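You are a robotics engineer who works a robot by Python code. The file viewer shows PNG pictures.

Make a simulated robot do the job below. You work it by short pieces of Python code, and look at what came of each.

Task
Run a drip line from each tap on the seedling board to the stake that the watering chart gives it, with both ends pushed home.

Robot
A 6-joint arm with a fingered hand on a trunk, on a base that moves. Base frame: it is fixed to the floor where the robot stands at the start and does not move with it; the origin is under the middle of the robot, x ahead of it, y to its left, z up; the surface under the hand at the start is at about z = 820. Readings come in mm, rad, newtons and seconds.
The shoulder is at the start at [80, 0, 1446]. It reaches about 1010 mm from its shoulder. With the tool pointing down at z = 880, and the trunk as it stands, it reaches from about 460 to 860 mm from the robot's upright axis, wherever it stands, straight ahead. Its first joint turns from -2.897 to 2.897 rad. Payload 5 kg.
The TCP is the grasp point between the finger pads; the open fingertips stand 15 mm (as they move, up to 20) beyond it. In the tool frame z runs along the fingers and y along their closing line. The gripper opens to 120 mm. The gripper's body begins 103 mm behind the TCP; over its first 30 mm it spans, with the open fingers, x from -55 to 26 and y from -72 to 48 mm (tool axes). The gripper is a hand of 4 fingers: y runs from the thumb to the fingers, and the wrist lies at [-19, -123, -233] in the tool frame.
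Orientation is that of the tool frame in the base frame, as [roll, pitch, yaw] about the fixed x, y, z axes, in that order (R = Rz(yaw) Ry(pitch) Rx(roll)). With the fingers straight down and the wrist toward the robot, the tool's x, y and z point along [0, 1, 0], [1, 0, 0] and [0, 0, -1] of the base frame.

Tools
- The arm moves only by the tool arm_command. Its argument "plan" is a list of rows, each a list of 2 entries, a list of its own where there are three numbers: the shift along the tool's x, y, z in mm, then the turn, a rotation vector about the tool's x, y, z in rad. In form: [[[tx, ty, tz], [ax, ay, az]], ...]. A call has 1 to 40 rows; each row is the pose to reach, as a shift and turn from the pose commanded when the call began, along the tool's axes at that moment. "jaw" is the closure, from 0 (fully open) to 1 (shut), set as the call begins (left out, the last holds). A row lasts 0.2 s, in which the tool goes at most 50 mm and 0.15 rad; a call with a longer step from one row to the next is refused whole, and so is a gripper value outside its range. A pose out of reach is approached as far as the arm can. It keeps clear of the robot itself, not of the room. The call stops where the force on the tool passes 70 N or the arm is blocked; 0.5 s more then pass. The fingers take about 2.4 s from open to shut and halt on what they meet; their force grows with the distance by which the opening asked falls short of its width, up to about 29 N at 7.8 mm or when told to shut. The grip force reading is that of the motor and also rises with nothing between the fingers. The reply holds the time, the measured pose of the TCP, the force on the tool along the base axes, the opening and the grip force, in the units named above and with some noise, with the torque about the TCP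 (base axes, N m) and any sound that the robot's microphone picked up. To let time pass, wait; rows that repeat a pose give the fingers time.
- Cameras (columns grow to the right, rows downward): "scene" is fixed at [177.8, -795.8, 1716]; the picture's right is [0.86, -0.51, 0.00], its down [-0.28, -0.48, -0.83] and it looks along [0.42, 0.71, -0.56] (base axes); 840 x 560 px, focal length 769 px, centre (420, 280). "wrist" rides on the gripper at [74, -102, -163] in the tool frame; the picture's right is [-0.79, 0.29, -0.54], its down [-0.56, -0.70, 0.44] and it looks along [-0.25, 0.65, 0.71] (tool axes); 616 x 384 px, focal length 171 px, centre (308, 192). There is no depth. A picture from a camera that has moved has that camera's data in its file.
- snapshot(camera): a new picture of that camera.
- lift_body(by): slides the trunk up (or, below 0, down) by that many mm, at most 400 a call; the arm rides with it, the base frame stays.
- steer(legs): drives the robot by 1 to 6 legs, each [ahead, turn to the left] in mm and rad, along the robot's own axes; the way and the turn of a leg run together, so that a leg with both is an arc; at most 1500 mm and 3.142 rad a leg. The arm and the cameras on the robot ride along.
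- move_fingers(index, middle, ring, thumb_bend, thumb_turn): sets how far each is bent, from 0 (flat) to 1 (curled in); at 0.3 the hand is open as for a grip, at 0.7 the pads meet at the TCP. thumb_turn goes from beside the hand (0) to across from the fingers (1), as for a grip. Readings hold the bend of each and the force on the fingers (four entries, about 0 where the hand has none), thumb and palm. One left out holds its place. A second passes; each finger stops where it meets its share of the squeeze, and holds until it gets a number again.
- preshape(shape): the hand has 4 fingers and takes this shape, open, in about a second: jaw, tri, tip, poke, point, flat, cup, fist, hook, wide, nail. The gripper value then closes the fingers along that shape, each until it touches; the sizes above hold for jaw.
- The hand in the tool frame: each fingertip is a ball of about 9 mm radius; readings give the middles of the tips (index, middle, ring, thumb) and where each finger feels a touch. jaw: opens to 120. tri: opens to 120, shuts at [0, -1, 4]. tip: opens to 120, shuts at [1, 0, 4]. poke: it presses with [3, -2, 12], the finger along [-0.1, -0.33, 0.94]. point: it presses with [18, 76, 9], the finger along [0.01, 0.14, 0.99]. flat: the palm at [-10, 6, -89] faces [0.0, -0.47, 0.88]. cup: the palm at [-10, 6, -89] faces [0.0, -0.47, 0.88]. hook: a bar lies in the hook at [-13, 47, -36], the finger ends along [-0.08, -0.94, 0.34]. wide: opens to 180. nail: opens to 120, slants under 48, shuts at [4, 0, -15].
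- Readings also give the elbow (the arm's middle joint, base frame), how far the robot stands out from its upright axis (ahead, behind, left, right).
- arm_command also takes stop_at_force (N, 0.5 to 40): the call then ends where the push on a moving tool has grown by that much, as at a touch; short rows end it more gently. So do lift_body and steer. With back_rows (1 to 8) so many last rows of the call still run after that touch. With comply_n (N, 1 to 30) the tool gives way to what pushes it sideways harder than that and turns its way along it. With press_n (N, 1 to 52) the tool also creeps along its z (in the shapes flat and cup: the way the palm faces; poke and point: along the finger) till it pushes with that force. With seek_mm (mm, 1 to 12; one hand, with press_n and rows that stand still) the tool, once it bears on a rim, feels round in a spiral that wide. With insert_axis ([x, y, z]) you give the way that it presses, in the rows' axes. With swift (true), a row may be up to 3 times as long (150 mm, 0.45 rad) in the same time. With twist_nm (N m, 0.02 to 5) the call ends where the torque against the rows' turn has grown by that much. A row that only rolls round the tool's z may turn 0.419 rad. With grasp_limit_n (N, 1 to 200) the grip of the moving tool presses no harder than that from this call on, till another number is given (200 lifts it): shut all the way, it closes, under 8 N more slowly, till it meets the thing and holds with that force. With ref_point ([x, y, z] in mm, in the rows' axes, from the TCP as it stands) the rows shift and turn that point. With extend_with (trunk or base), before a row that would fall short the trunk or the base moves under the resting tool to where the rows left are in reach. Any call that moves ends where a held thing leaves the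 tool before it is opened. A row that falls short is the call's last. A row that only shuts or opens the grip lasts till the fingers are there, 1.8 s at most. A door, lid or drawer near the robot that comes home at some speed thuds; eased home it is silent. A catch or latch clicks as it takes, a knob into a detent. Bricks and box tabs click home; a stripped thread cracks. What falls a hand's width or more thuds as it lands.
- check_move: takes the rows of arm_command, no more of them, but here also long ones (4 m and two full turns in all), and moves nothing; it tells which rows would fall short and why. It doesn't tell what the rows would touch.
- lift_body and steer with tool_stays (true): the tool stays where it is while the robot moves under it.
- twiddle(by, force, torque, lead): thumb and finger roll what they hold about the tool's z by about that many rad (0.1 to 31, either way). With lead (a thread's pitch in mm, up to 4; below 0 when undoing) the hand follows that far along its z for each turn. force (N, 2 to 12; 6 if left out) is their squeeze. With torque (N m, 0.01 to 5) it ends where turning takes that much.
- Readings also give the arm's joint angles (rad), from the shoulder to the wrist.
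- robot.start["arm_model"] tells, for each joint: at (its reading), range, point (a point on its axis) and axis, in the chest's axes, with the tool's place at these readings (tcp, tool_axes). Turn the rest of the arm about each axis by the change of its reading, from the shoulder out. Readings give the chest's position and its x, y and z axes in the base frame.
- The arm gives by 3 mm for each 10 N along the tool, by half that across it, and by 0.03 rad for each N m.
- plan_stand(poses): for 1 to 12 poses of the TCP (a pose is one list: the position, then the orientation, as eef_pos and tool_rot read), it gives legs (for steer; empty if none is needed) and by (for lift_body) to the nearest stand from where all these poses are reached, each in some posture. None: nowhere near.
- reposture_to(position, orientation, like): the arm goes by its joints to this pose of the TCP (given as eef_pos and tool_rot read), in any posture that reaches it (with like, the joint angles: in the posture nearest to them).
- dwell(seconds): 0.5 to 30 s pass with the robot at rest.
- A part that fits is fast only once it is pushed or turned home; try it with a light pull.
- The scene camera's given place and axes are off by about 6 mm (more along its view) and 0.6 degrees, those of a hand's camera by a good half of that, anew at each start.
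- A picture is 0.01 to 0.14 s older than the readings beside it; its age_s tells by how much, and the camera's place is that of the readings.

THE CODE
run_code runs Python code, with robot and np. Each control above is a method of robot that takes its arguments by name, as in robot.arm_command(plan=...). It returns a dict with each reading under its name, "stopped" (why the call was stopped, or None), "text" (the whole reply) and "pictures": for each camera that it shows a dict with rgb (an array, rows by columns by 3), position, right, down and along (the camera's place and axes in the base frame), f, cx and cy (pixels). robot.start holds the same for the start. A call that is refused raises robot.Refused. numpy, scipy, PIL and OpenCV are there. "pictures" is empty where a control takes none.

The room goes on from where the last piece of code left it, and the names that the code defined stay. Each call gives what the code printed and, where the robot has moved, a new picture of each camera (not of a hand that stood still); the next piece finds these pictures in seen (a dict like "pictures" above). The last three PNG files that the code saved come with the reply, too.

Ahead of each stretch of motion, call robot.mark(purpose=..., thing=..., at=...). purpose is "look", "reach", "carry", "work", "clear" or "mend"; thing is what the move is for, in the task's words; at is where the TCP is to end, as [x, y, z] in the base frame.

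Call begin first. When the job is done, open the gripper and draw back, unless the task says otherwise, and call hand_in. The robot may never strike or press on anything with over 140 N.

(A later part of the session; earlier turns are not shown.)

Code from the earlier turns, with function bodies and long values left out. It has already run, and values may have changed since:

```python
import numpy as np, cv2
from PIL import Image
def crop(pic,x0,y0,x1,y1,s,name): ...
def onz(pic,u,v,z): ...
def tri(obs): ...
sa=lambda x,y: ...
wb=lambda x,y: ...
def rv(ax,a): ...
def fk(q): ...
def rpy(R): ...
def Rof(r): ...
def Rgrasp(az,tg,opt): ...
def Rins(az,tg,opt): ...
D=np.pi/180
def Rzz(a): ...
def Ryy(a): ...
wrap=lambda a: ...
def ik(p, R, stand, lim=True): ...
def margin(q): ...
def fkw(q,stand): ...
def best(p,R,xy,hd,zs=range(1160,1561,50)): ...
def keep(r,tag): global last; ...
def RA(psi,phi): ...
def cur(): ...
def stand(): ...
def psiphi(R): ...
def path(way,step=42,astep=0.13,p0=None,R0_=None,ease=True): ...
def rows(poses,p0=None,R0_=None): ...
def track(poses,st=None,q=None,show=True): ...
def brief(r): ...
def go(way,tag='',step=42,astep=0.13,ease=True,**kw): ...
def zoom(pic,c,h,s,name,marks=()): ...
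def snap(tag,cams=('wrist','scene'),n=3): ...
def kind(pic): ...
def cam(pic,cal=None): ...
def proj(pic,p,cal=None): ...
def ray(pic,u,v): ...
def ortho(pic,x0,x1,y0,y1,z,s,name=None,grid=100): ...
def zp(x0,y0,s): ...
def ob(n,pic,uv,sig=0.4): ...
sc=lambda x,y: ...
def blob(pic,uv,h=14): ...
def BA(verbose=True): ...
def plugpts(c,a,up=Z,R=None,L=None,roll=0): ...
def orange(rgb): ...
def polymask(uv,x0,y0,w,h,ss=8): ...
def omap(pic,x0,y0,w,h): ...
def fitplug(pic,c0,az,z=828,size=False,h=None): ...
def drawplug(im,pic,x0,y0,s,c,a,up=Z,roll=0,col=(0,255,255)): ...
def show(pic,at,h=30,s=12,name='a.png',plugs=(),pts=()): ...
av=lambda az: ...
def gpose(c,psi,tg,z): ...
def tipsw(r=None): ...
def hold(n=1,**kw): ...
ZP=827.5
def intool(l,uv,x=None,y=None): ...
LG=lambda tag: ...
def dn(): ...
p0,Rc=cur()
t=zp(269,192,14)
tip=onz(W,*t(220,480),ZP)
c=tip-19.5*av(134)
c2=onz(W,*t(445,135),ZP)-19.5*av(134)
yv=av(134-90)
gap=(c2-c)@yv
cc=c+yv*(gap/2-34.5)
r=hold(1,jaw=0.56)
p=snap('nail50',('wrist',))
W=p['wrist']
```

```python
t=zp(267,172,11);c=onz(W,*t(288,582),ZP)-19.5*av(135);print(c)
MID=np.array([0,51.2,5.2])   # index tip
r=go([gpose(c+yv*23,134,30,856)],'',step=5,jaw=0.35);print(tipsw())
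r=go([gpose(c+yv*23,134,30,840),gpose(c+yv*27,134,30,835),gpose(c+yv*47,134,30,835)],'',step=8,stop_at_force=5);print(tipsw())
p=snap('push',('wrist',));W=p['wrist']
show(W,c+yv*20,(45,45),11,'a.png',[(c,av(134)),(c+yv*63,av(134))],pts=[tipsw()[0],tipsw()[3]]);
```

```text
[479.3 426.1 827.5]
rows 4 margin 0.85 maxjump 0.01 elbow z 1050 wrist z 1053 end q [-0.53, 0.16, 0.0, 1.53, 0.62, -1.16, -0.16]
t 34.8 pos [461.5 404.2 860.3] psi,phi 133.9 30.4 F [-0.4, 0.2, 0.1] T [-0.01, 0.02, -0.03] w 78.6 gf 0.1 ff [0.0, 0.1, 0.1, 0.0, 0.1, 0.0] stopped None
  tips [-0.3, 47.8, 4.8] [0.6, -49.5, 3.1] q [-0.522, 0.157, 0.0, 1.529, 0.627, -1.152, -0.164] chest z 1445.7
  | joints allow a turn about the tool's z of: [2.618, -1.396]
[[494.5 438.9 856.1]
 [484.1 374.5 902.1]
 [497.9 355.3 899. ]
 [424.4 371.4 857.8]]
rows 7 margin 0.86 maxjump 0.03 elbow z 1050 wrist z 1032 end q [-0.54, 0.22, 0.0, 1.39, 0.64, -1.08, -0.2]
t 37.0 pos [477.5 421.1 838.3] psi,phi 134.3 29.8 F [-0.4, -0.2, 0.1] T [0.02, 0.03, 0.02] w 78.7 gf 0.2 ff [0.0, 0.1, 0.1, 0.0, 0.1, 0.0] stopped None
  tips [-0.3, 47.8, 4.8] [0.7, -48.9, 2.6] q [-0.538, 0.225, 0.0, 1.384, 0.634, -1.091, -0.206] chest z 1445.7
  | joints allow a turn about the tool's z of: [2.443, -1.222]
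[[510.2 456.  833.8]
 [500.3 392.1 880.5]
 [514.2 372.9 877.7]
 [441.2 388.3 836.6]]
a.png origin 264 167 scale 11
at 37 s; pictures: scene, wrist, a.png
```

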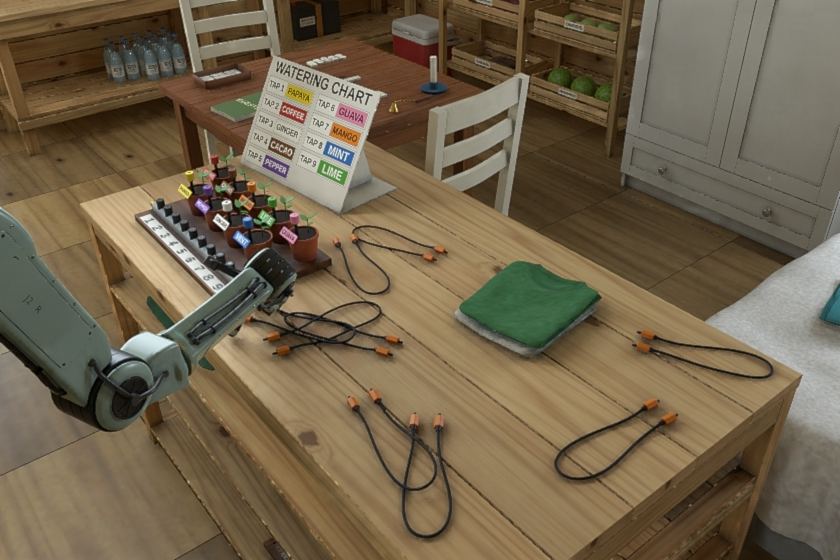

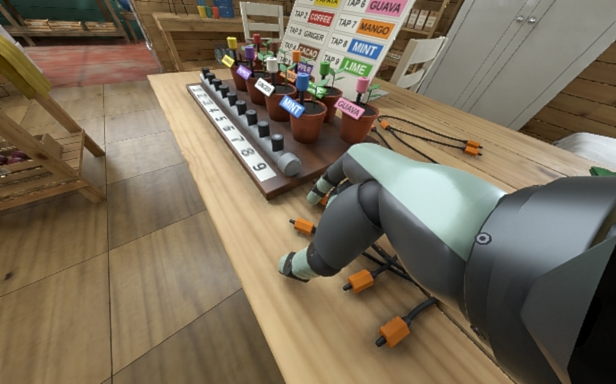

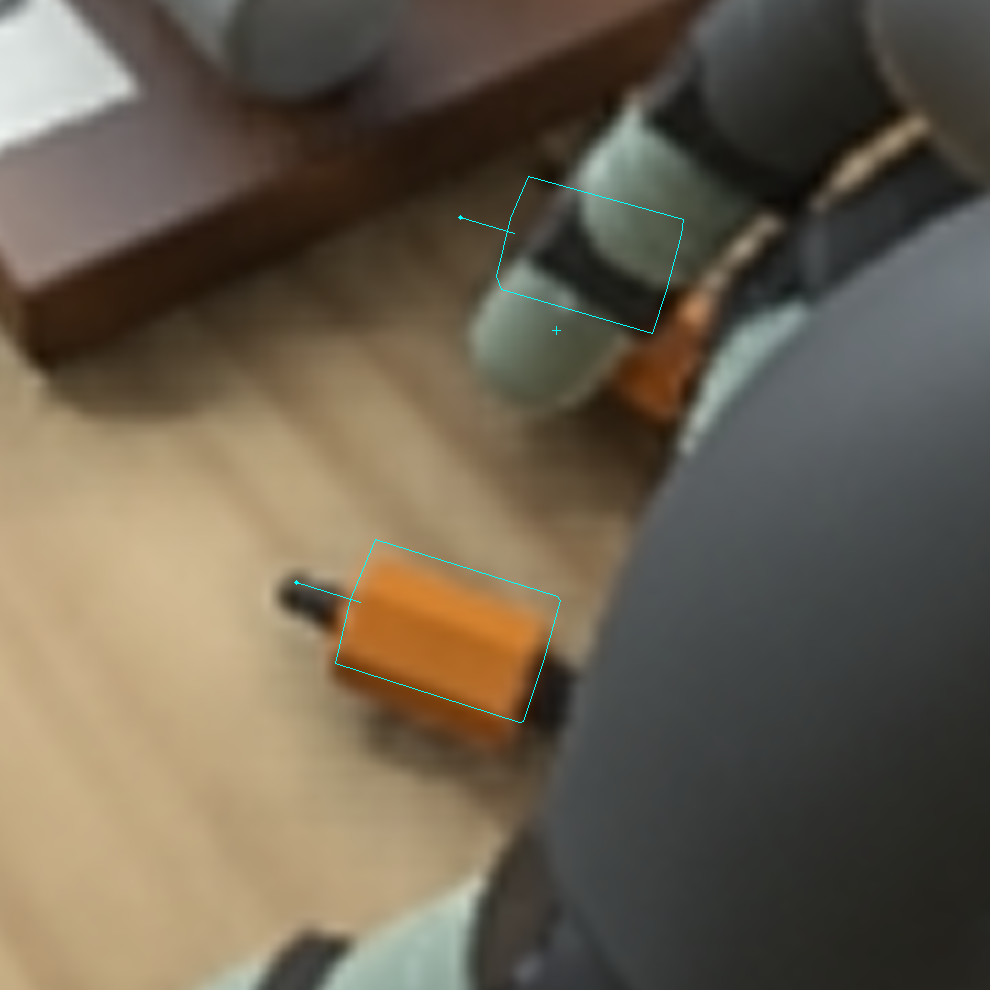

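```python
t=zp(264,167,11);c=onz(W,*t(281,590),ZP)-19.5*av(135);print(c)
MID=np.array([3.7,-1.0,-15.8])
r=hold(1,jaw=0.78)
r=go([gpose(c,135,30,846)],'',step=6);print(tipsw())
p=snap('n3');W=p['wrist']
show(W,c+yv*20,(45,45),11,'a.png',[(c,av(134)),(c+yv*58,av(134))],pts=[tipsw()[0],tipsw()[3]]);
```

```text
[477.8 425.8 827.5]
t 39.1 pos [477.5 421.  838.3] psi,phi 134.3 29.8 F [-0.2, -0.3, -0.5] T [0.03, -0.03, 0.01] w 27.3 gf 0.1 ff [0.1, 0.0, 0.1, 0.1, 0.1, 0.0] stopped None
  tips [4.3, 21.7, -15.4] [2.9, -23.5, -16.7] q [-0.538, 0.223, 0.0, 1.386, 0.634, -1.091, -0.206] chest z 1445.7
  | mean force: [-0.09, -0.01, -0.13]
  | joints allow a turn about the tool's z of: [2.443, -1.222]
rows 4 margin 0.93 maxjump 0.01 elbow z 1058 wrist z 1023 end q [-0.55, 0.24, 0.0, 1.34, 0.65, -1.06, -0.23]
t 40.2 pos [475.1 430.5 831.4] psi,phi 134.8 29.9 F [0.4, 0.0, 0.3] T [0.0, -0.01, -0.05] w 26.7 gf 0.1 ff [0.0, 0.1, 0.0, 0.0, 0.0, 0.0] stopped None
  tips [4.6, 23.2, -14.9] [3.0, -23.4, -16.5] q [-0.553, 0.234, 0.0, 1.347, 0.648, -1.058, -0.227] chest z 1445.7
  | joints allow a turn about the tool's z of: [2.269, -1.047]
[[493.9 444.4 846.7]
 [498.  401.3 873.5]
 [512.  382.4 870.7]
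 [462.4 410.  847.1]]
a.png origin 269 169 scale 11
at 40 s; pictures: scene, wrist, a.png
```

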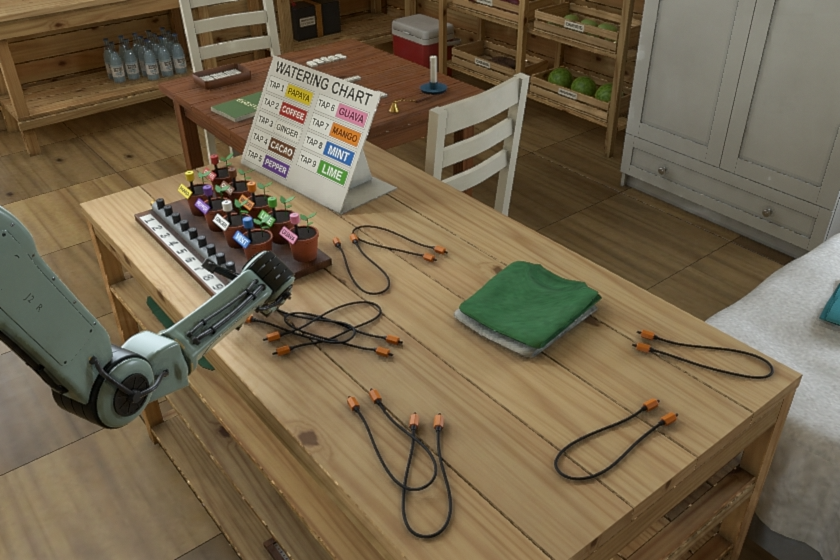

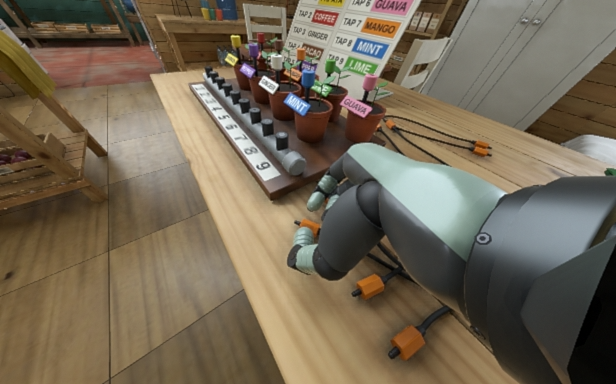

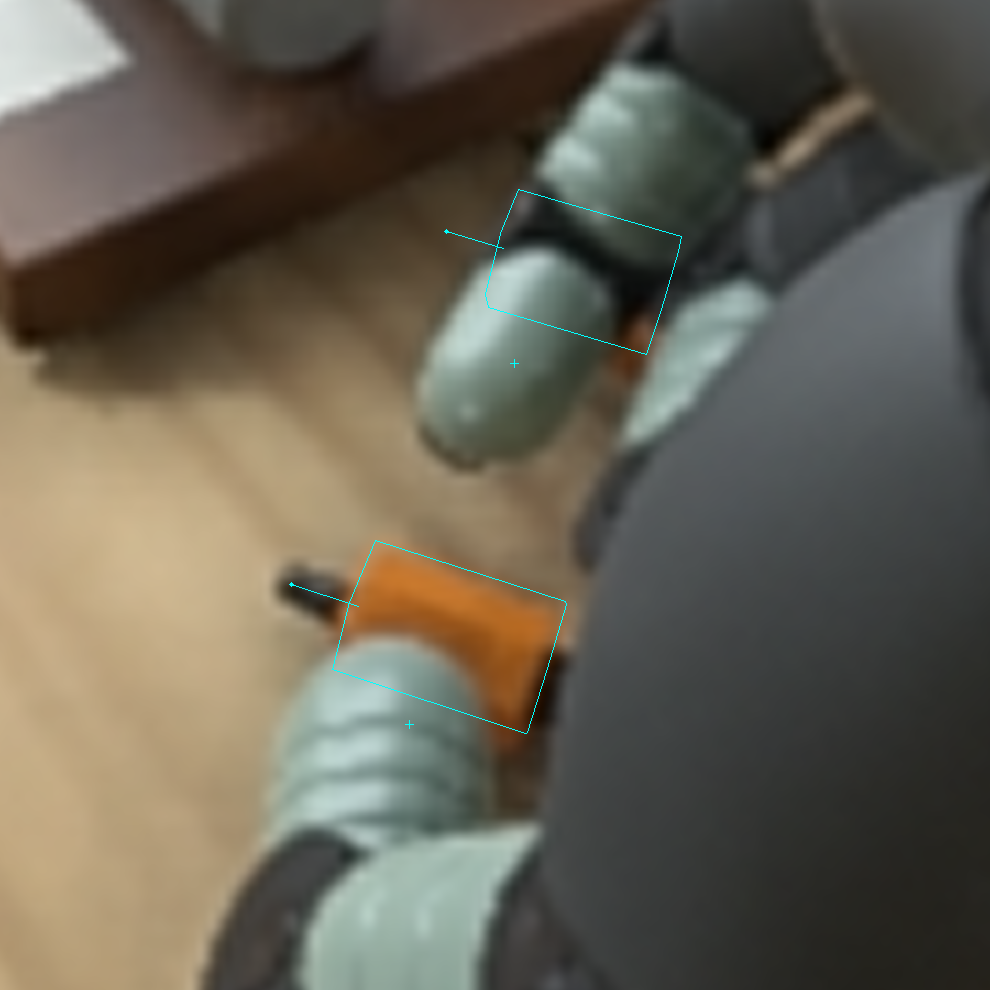

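```python
MID=np.array([3.8,0.0,-15.7])
t=zp(269,169,11);c=onz(W,*t(280,583),ZP)-19.5*av(135);print(c)
r=go([gpose(c,135,30,825)],'',step=5,stop_at_force=3);print(tipsw())
p=snap('n4',('wrist',));W=p['wrist']
show(W,c,(35,32),14,'a.png',[(c,av(135))],pts=[tipsw()[0],tipsw()[3]]);
```

```text
[477.2 426.3 827.5]
rows 6 margin 0.96 maxjump 0.02 elbow z 1059 wrist z 1002 end q [-0.56, 0.24, 0.0, 1.27, 0.67, -1.01, -0.27]
t 41.8 pos [475.6 429.4 815.7] psi,phi 135.0 30.3 F [-0.5, -0.1, 0.5] T [0.01, -0.01, -0.02] w 26.7 gf 0.1 ff [0.0, 0.0, 0.1, 0.0, 0.7, 0.1] stopped stopped in row 6: the force on the tool changed by as much as was asked; the commanded pose now lies on the row's line, as far along as the tool got
  tips [4.6, 23.2, -14.9] [3.0, -23.4, -16.5] q [-0.55, 0.241, 0.0, 1.288, 0.672, -1.025, -0.26] chest z 1445.7
  | touch: [-, -, -, [-3.2, -26.4, -7.6]]
  | joints allow a turn about the tool's z of: [2.269, -1.047]
  | stopped in row 6: the force on the tool changed by as much as was asked; the commanded pose now lies on the row's line, as far along as the tool got
[[494.5 443.3 830.9]
 [499.  400.1 857.5]
 [513.  381.3 854.5]
 [463.1 408.8 831.5]]
a.png origin 274 187 scale 14
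at 42 s; pictures: scene, wrist, a.png
```

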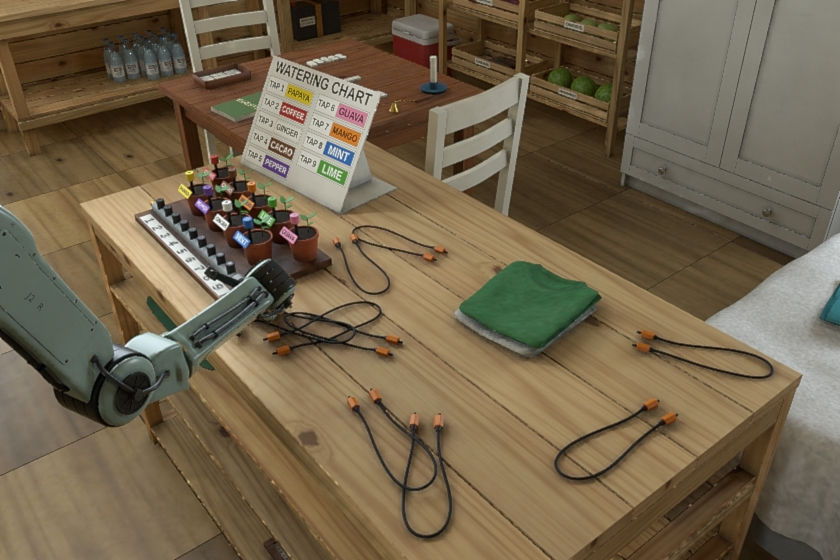

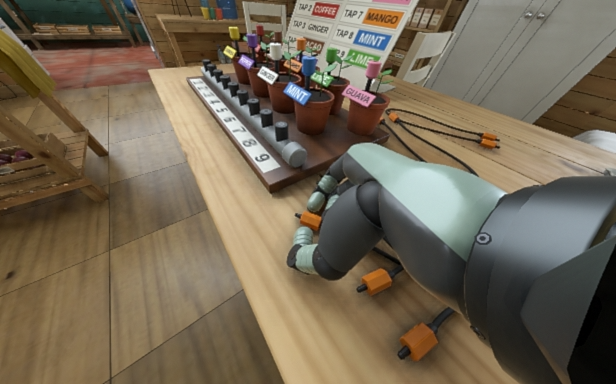

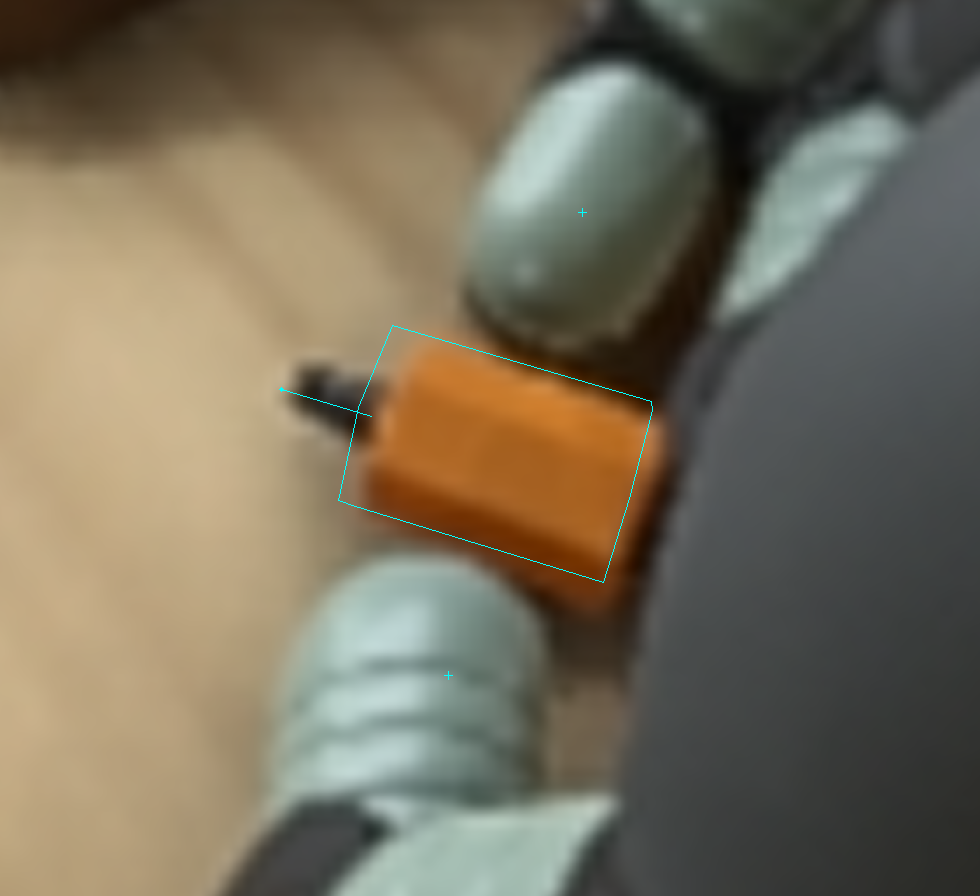

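```python
r=hold(2,jaw=1.0,grasp_limit_n=5,press_n=3,insert_axis=dn())
print(tipsw(),r['bend'])
p=snap('grip3',('wrist',));Wg=p['wrist']
show(Wg,tipsw()[[0,3]].mean(0),(35,32),14,'a.png',[(c,av(135))],pts=tipsw()[[0,3]]);
robot.mark(purpose='carry',thing='drip line plug',at=[476,429,860])
p0,Rc=cur()
r=go([(p0+[0,0,40],Rc)],'',step=8)
p=snap('lift3');W=p['wrist']
show(W,tipsw()[[0,3]].mean(0),(35,32),14,'b.png',pts=tipsw()[[0,3]]);
```

```text
t 44.1 pos [475.7 429.5 815.5] psi,phi 135.0 30.3 F [-0.4, -0.9, 2.5] T [-0.01, 0.02, 0.02] w 9.4 gf 5.2 ff [4.7, 0.1, 0.0, 0.0, 5.1, 0.0] stopped None
  tips [5.0, 12.2, -15.2] [3.5, -17.2, -17.7] q [-0.552, 0.241, 0.0, 1.286, 0.672, -1.021, -0.262] chest z 1445.7
  | mean force: [-0.78, -0.04, 3.6]
  | touch: [[3.3, 5.9, -12.3], -, -, [-0.4, -11.0, -12.6]]
  | joints allow a turn about the tool's z of: [2.269, -0.873]
[[486.7 435.7 831.2]
 [504.6 396.1 867.9]
 [517.8 376.6 863.6]
 [467.7 413.1 832.5]] [0.74, 1.0, 1.0, 0.48, 1.0]
a.png origin 275 186 scale 14
rows 7 margin 0.89 maxjump 0.02 elbow z 1059 wrist z 1010 end q [-0.55, 0.23, 0.0, 1.42, 0.63, -1.12, -0.18]
t 45.8 pos [474.8 430.6 853.2] psi,phi 135.0 30.3 F [0.5, 0.3, -0.9] T [0.01, -0.01, 0.04] w 7.7 gf 2.8 ff [2.0, 0.1, 0.0, 0.0, 1.8, 0.0] stopped None
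  tips [4.1, 11.0, -14.6] [2.0, -16.0, -17.2] q [-0.552, 0.229, 0.0, 1.415, 0.632, -1.115, -0.18] chest z 1445.7
  | touch: [[1.7, 4.8, -9.2], -, -, [3.0, -9.0, -11.2]]
  | joints allow a turn about the tool's z of: [2.443, -1.222]
b.png origin 274 187 scale 14
at 46 s; pictures: scene, wrist, a.png, b.png
```

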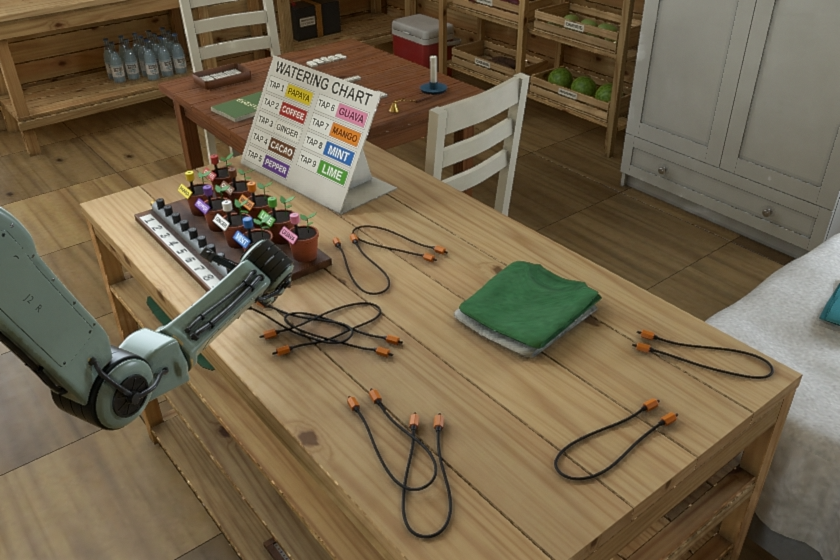

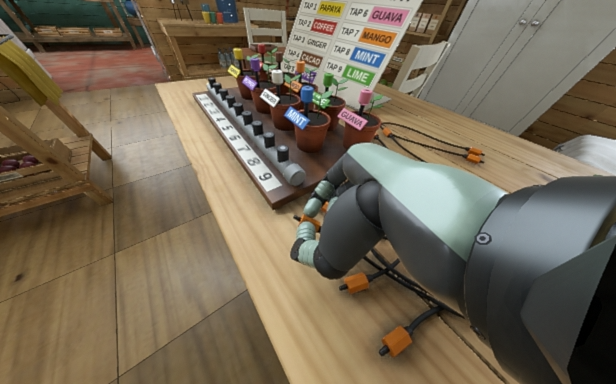

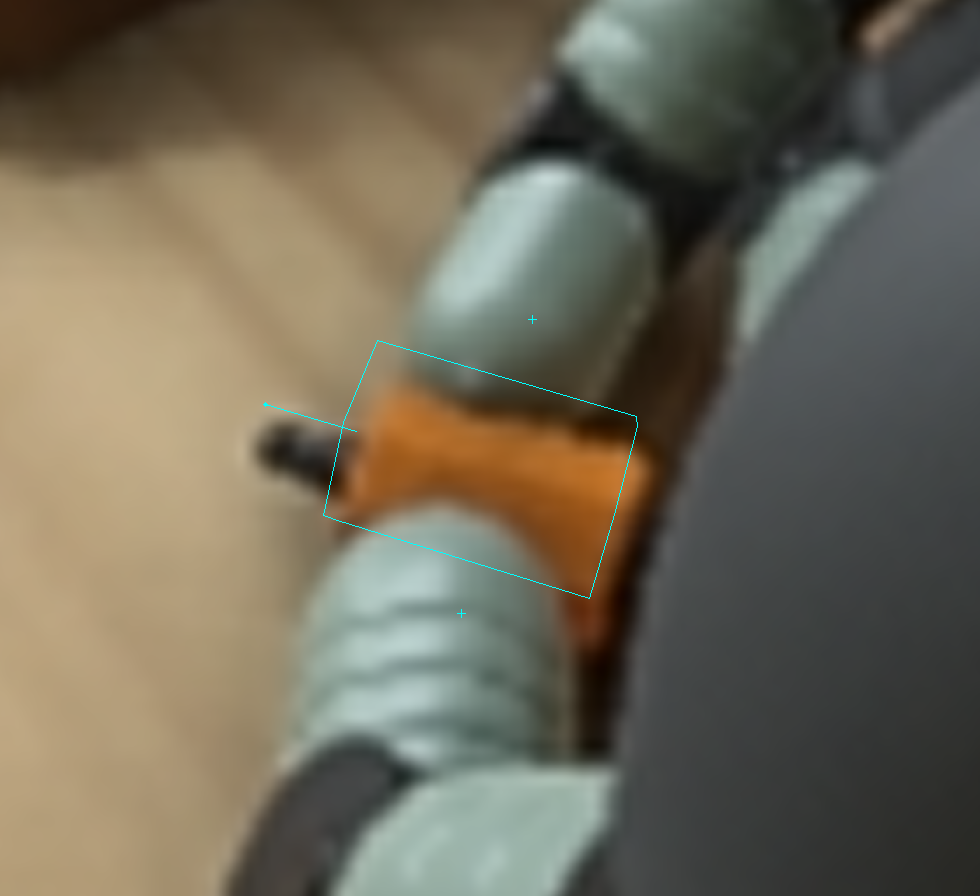

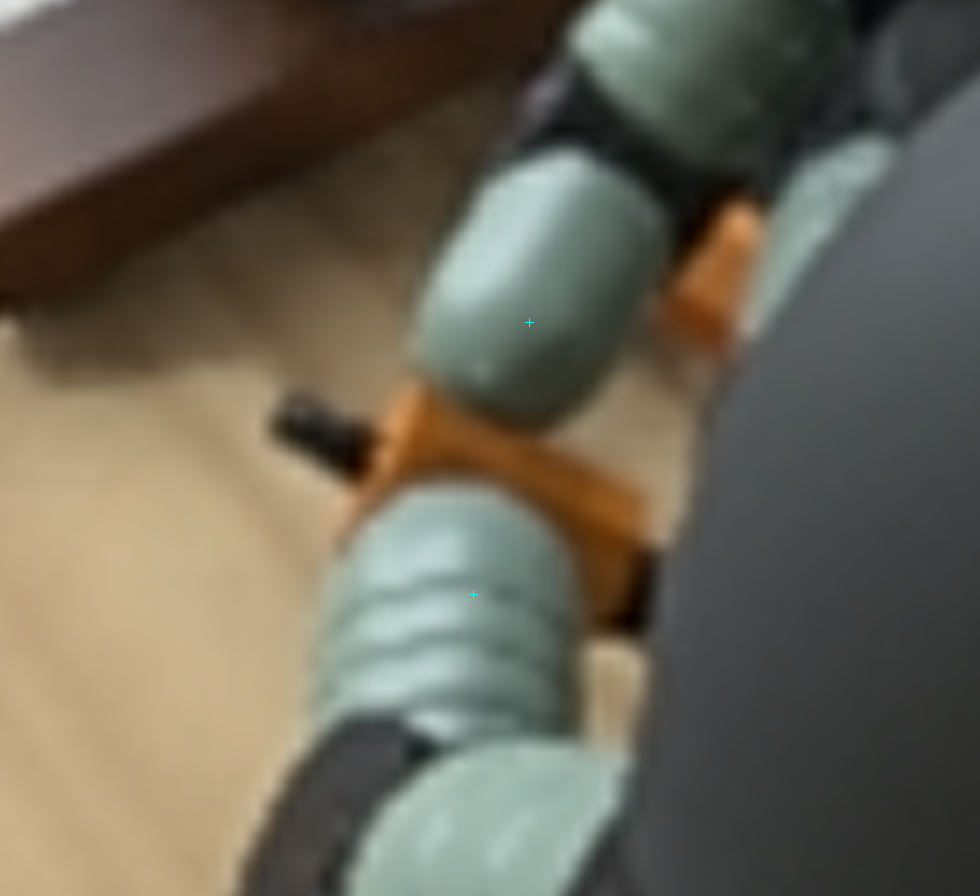

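```python
l=LG('lift3');t=zp(274,187,14)
for y in(-4,-2.5,-1):
    a_=intool(l,t(282,415),y=y);b_=intool(l,t(380,462),y=y);c_=intool(l,t(665,592),y=y)
    print(y,a_,b_,c_,np.arctan2((a_-c_)[2],(a_-c_)[0])/D,np.linalg.norm(a_-c_))
l=LG('grip3');t=zp(275,186,14)
print(intool(l,t(262,440),y=-2.5))
def showhand(l,name,plugs=(),pts=(),h=(35,32),s=14,at=(3,-2,-12)):
    W_=l['pics']['wrist'];T=lambda p:l['pos']+l['R']@np.array(p,float)
    return show(W_,T(at),h,s,name,[(T(c),l['R']@a,l['R']@[0,1,0],np.pi/2) for c,a in plugs],pts)
ta=lambda th:np.array([np.cos(th*D),0,np.sin(th*D)])
showhand(LG('lift3'),'a.png',[((1,-2.5,-10),ta(5))]);
zoom(LG('lift3')['pics']['scene'],(290,315),(70,50),7,'b.png');
```

```text
-4 [17.8 -4.  -5. ] [ 9.1 -4.  -7.1] [-16.   -4.  -14.2] 15.289457612924963 35.06558454478679
-2.5 [17.1 -2.5 -2.6] [ 8.2 -2.5 -4.8] [-17.2  -2.5 -12. ] 15.289457612924995 35.57156180241872
-1 [16.3 -1.  -0.3] [ 7.3 -1.  -2.5] [-18.5  -1.   -9.8] 15.289457612924972 36.07753906005067
[17.7 -2.5  0.3]
a.png origin 273 188 scale 14
b.png origin 220 265 scale 7
at 46 s; pictures: a.png, b.png
```

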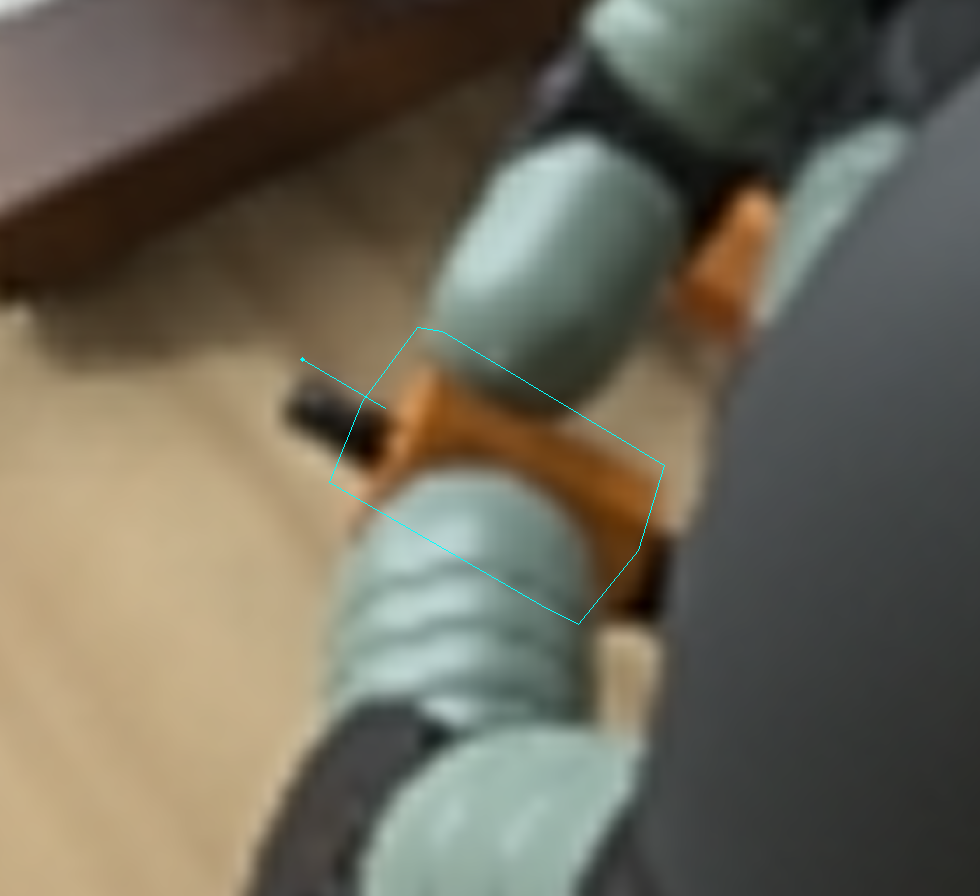

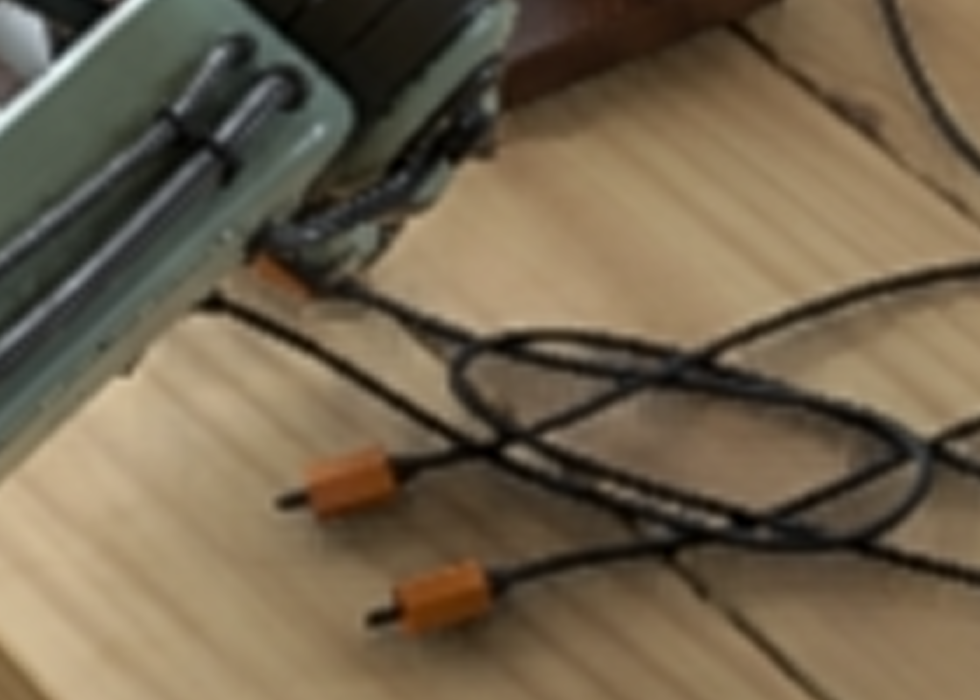

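```python
r=keep(robot.dwell(seconds=1.0),'');brief(r)
p=snap('lift4',('wrist',));showhand(LG('lift4'),'a.png',[((-1,-2.5,-7.5),ta(15))]);
```

```text
t 46.9 pos [474.9 430.8 853.2] psi,phi 135.0 30.3 F [-0.4, 0.4, 0.0] T [-0.01, -0.03, 0.01] w 7.7 gf 2.4 ff [2.0, 0.0, 0.0, 0.0, 1.9, 0.0] stopped None
  tips [4.1, 11.0, -14.6] [2.0, -16.0, -17.2] q [-0.552, 0.23, 0.0, 1.415, 0.634, -1.115, -0.18] chest z 1445.7
  | mean force: [0.14, -0.14, -0.06]
  | touch: [[1.7, 3.6, -8.4], -, -, [3.3, -8.9, -11.0]]
a.png origin 273 187 scale 14
at 47 s; pictures: scene, wrist, a.png
```

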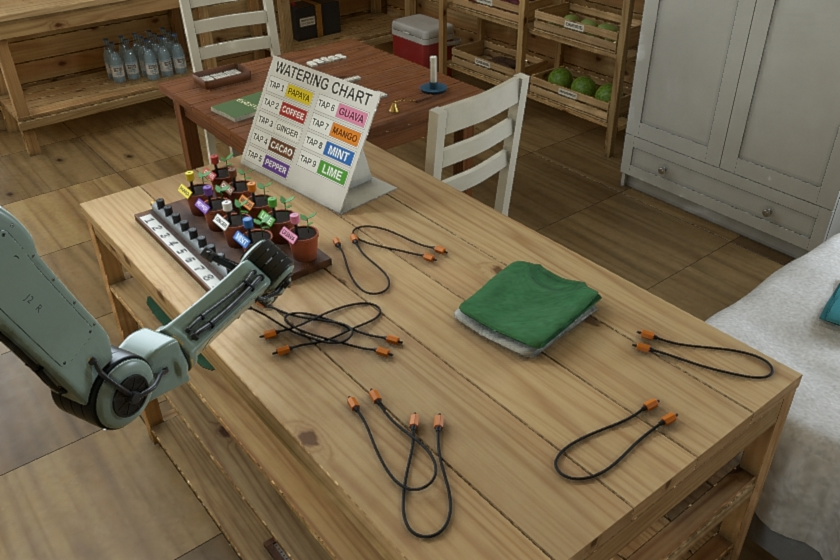

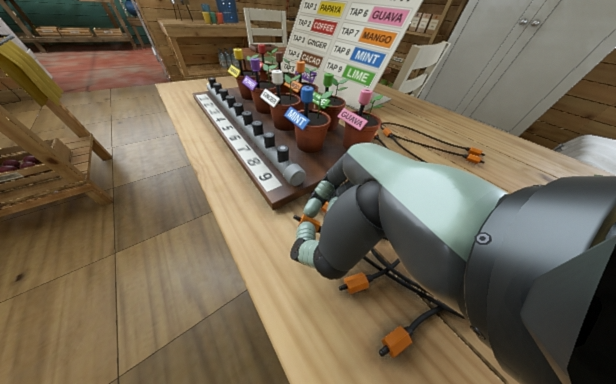

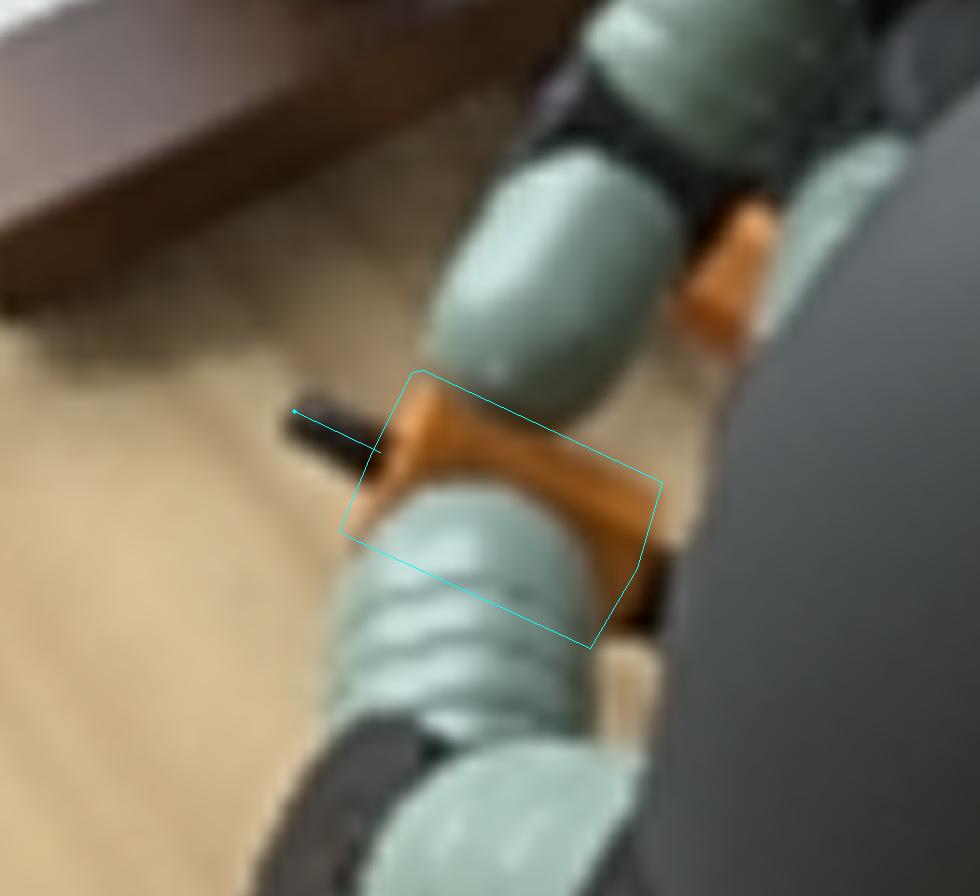

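```python
robot.mark(purpose='carry',thing='drip line plug to tap 9',at=[495,549,900])
Cp=np.array([-1,-2.5,-7.5])
def ppose(c,psi,phi,C=None):
    R=RA(psi,phi);return np.array(c,float)-R@(Cp if C is None else C),R
r=go([ppose([480,455,915],145,0),ppose([486,485,945],155,-35)],'',step=25,astep=0.1)
p=snap('c1');showhand(LG('c1'),'a.png',[(Cp,ta(15))]);
zoom(p['scene'],(285,290),(110,75),5,'b.png');
```

```text
rows 13 margin 0.74 maxjump 0.10 elbow z 1059 wrist z 1058 end q [-1.04, 0.3, 0.0, 1.59, -0.45, -1.16, -0.29]
t 50.0 pos [489.3 485.3 938.9] psi,phi 155.1 -35.1 F [0.0, 0.0, -0.8] T [0.05, -0.01, 0.02] w 7.0 gf 2.6 ff [4.1, 0.0, 0.1, 0.0, 4.1, 0.1] stopped None
  tips [5.6, 11.2, -13.8] [2.2, -17.1, -16.3] q [-1.037, 0.3, 0.0, 1.595, -0.449, -1.157, -0.291] chest z 1445.7
  | touch: [[2.6, 5.6, -9.0], -, -, [-0.1, -10.6, -7.8]]
  | joints allow a turn about the tool's z of: [1.92, -2.094]
a.png origin 273 188 scale 14
b.png origin 175 215 scale 5
at 50 s; pictures: scene, wrist, a.png, b.png
```

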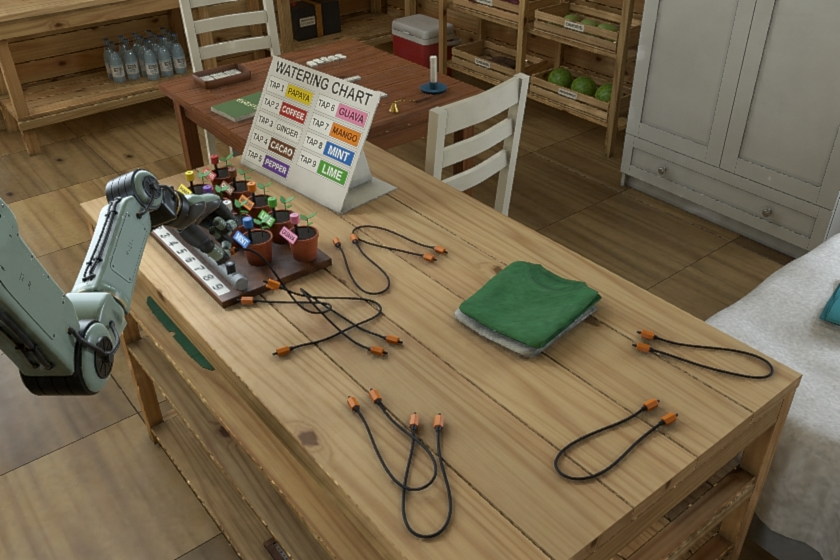

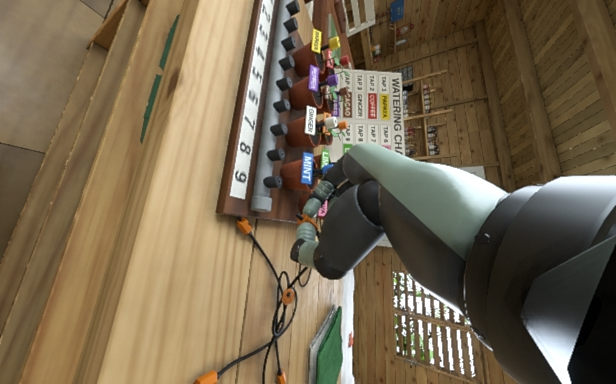

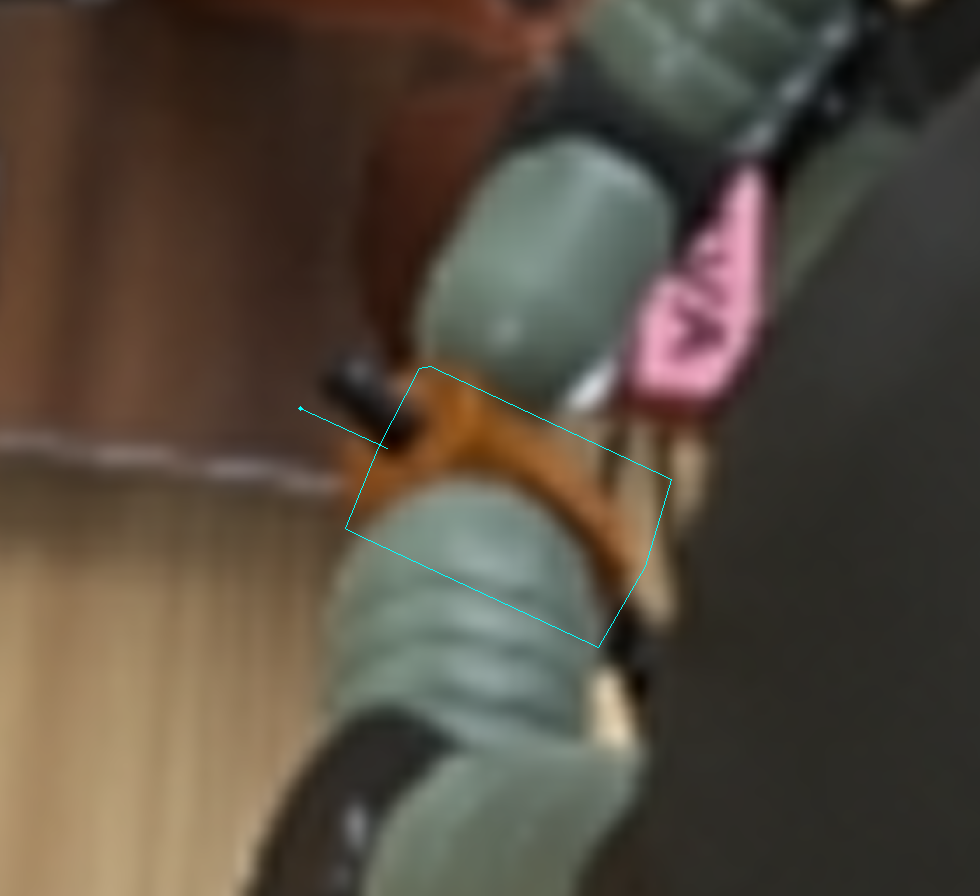

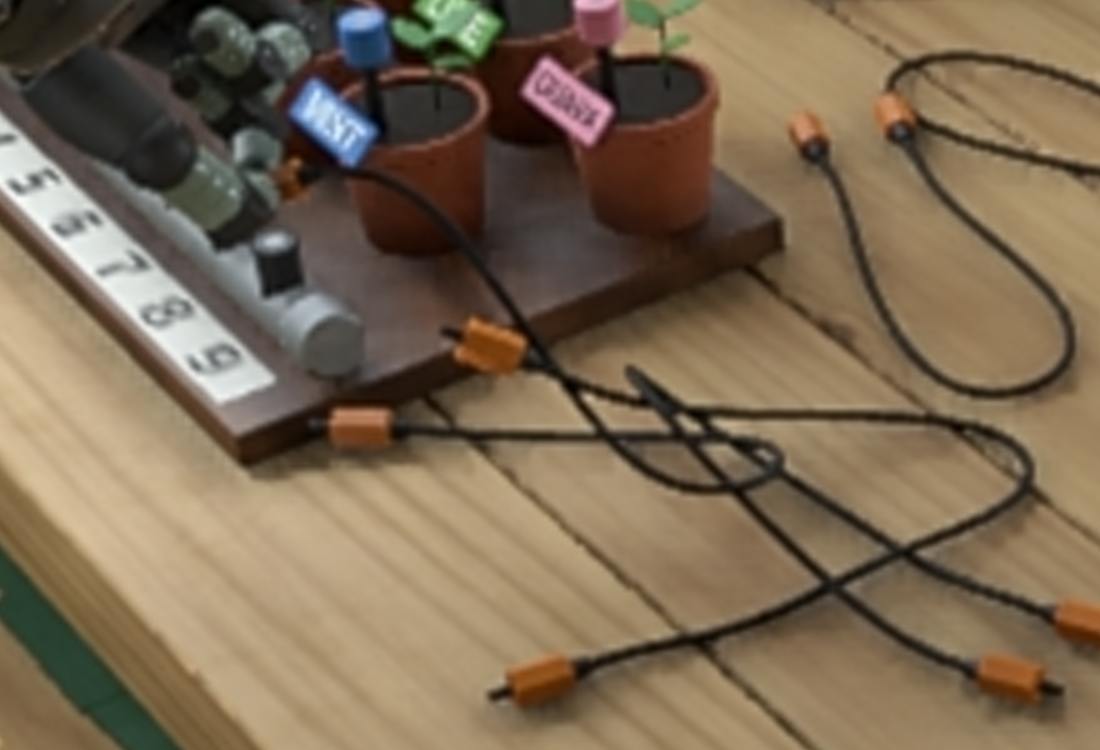

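```python
l=LG('c1');t=zp(273,188,14)
a_=intool(l,t(330,372),y=-3);b_=intool(l,t(415,445),y=-3);c_=intool(l,t(645,680),y=-3);print(a_,b_,c_,np.arctan2((a_-c_)[2],(a_-c_)[0])/D)
robot.mark(purpose='mend',thing='drip line plug',at=[470,440,860])
r=go([ppose([470,440,862],145,-5)],'',step=25,astep=0.1)
p=snap('c2',('wrist',));i1=showhand(LG('c2'),None,[(Cp,ta(0))],s=10)
r=hold(3,jaw=1.0,grasp_limit_n=10)
p=snap('c3',('wrist',));i2=showhand(LG('c3'),None,[(Cp,ta(0))],s=10)
Image.fromarray(np.hstack([i1,i2])).save('a.png')
```

```text
[ 18.7  -3.  -10.1] [ 8.8 -3.  -8.1] [-24.2  -3.    2.9] -16.85661989575544
rows 7 margin 0.84 maxjump 0.08 elbow z 1057 wrist z 1088 end q [-0.82, 0.22, 0.0, 1.55, 0.02, -1.12, -0.17]
t 52.0 pos [472.3 440.9 854.2] psi,phi 145.0 -5.2 F [-0.8, 0.7, -0.4] T [0.02, 0.0, 0.02] w 7.1 gf 3.1 ff [3.7, 0.0, 0.0, 0.0, 3.3, 0.0] stopped None
  tips [5.6, 11.2, -13.8] [2.2, -17.1, -16.3] q [-0.819, 0.223, 0.0, 1.552, 0.016, -1.127, -0.173] chest z 1445.7
  | touch: [[3.8, 3.7, -8.6], -, -, [0.0, -9.5, -8.9]]
  | joints allow a turn about the tool's z of: [2.269, -1.92]
t 52.7 pos [470.7 442.1 854.5] psi,phi 145.0 -5.2 F [0.4, -1.0, -0.8] T [0.03, -0.03, 0.0] w 6.9 gf 4.9 ff [4.6, 0.0, 0.1, 0.1, 4.7, 0.0] stopped None
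  tips [5.0, 10.9, -14.6] [2.2, -17.1, -16.3] q [-0.819, 0.223, 0.0, 1.55, 0.014, -1.126, -0.173] chest z 1445.7
  | mean force: [-0.21, -0.1, -0.15]
  | touch: [[1.9, 5.5, -9.0], -, -, [0.5, -10.1, -8.2]]
  | joints allow a turn about the tool's z of: [2.269, -1.92]
at 53 s; pictures: scene, wrist, a.png
```

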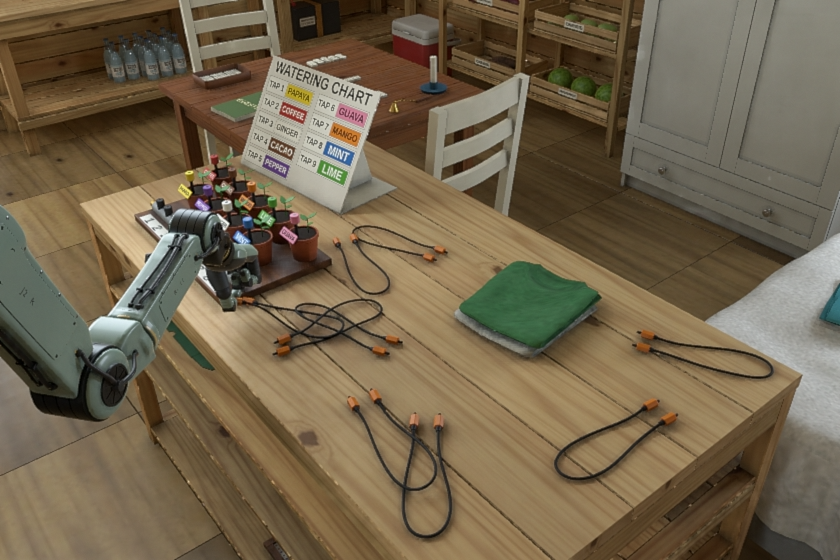

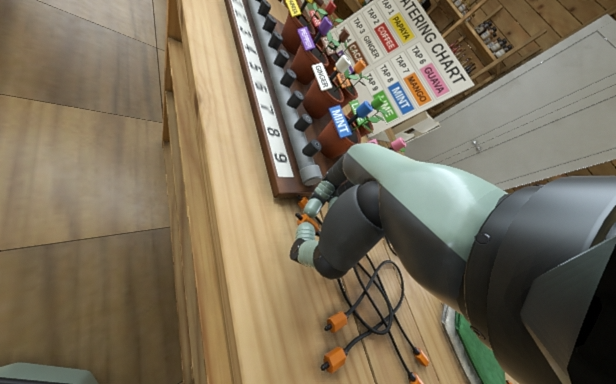

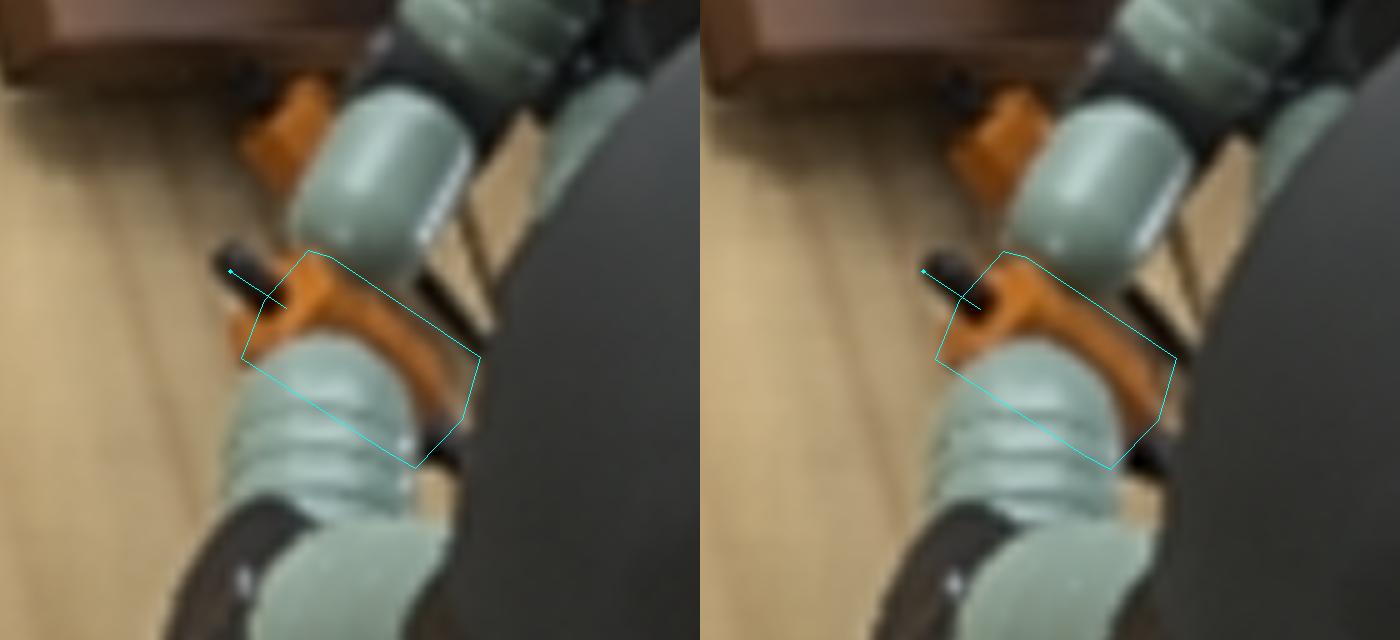

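```python
r=keep(robot.dwell(seconds=0.5),'');brief(r)
r=hold(5,jaw=1.0,grasp_limit_n=200)
p=snap('c4',('wrist',));i2=showhand(LG('c4'),'a.png',[(Cp,ta(0))],s=12)
```

```text
t 53.2 pos [470.7 442.1 854.5] psi,phi 145.0 -5.2 F [0.4, 0.0, 0.1] T [-0.01, 0.0, -0.04] w 6.9 gf 4.8 ff [4.8, 0.1, 0.0, 0.0, 4.7, 0.0] stopped None
  tips [5.0, 10.9, -14.6] [2.2, -17.1, -16.3] q [-0.819, 0.225, 0.0, 1.55, 0.014, -1.126, -0.175] chest z 1445.7
  | mean force: [0.19, 0.2, -0.5]
  | touch: [[2.2, 4.8, -9.1], -, -, [-0.2, -10.6, -7.9]]
t 54.3 pos [470.7 442.  854.5] psi,phi 145.0 -5.2 F [-0.1, -0.6, 0.2] T [0.0, -0.02, 0.0] w 5.7 gf 13.1 ff [11.7, 0.1, 0.0, 0.0, 12.0, 0.0] stopped None
  tips [5.0, 10.9, -14.6] [3.0, -15.8, -16.6] q [-0.819, 0.223, 0.0, 1.55, 0.014, -1.126, -0.175] chest z 1445.7
  | mean force: [-0.11, -0.07, -0.07]
  | touch: [[2.4, 3.8, -8.1], -, -, [1.2, -8.3, -8.4]]
  | joints allow a turn about the tool's z of: [2.269, -1.92]
a.png origin 273 188 scale 12
at 54 s; pictures: scene, wrist, a.png
```

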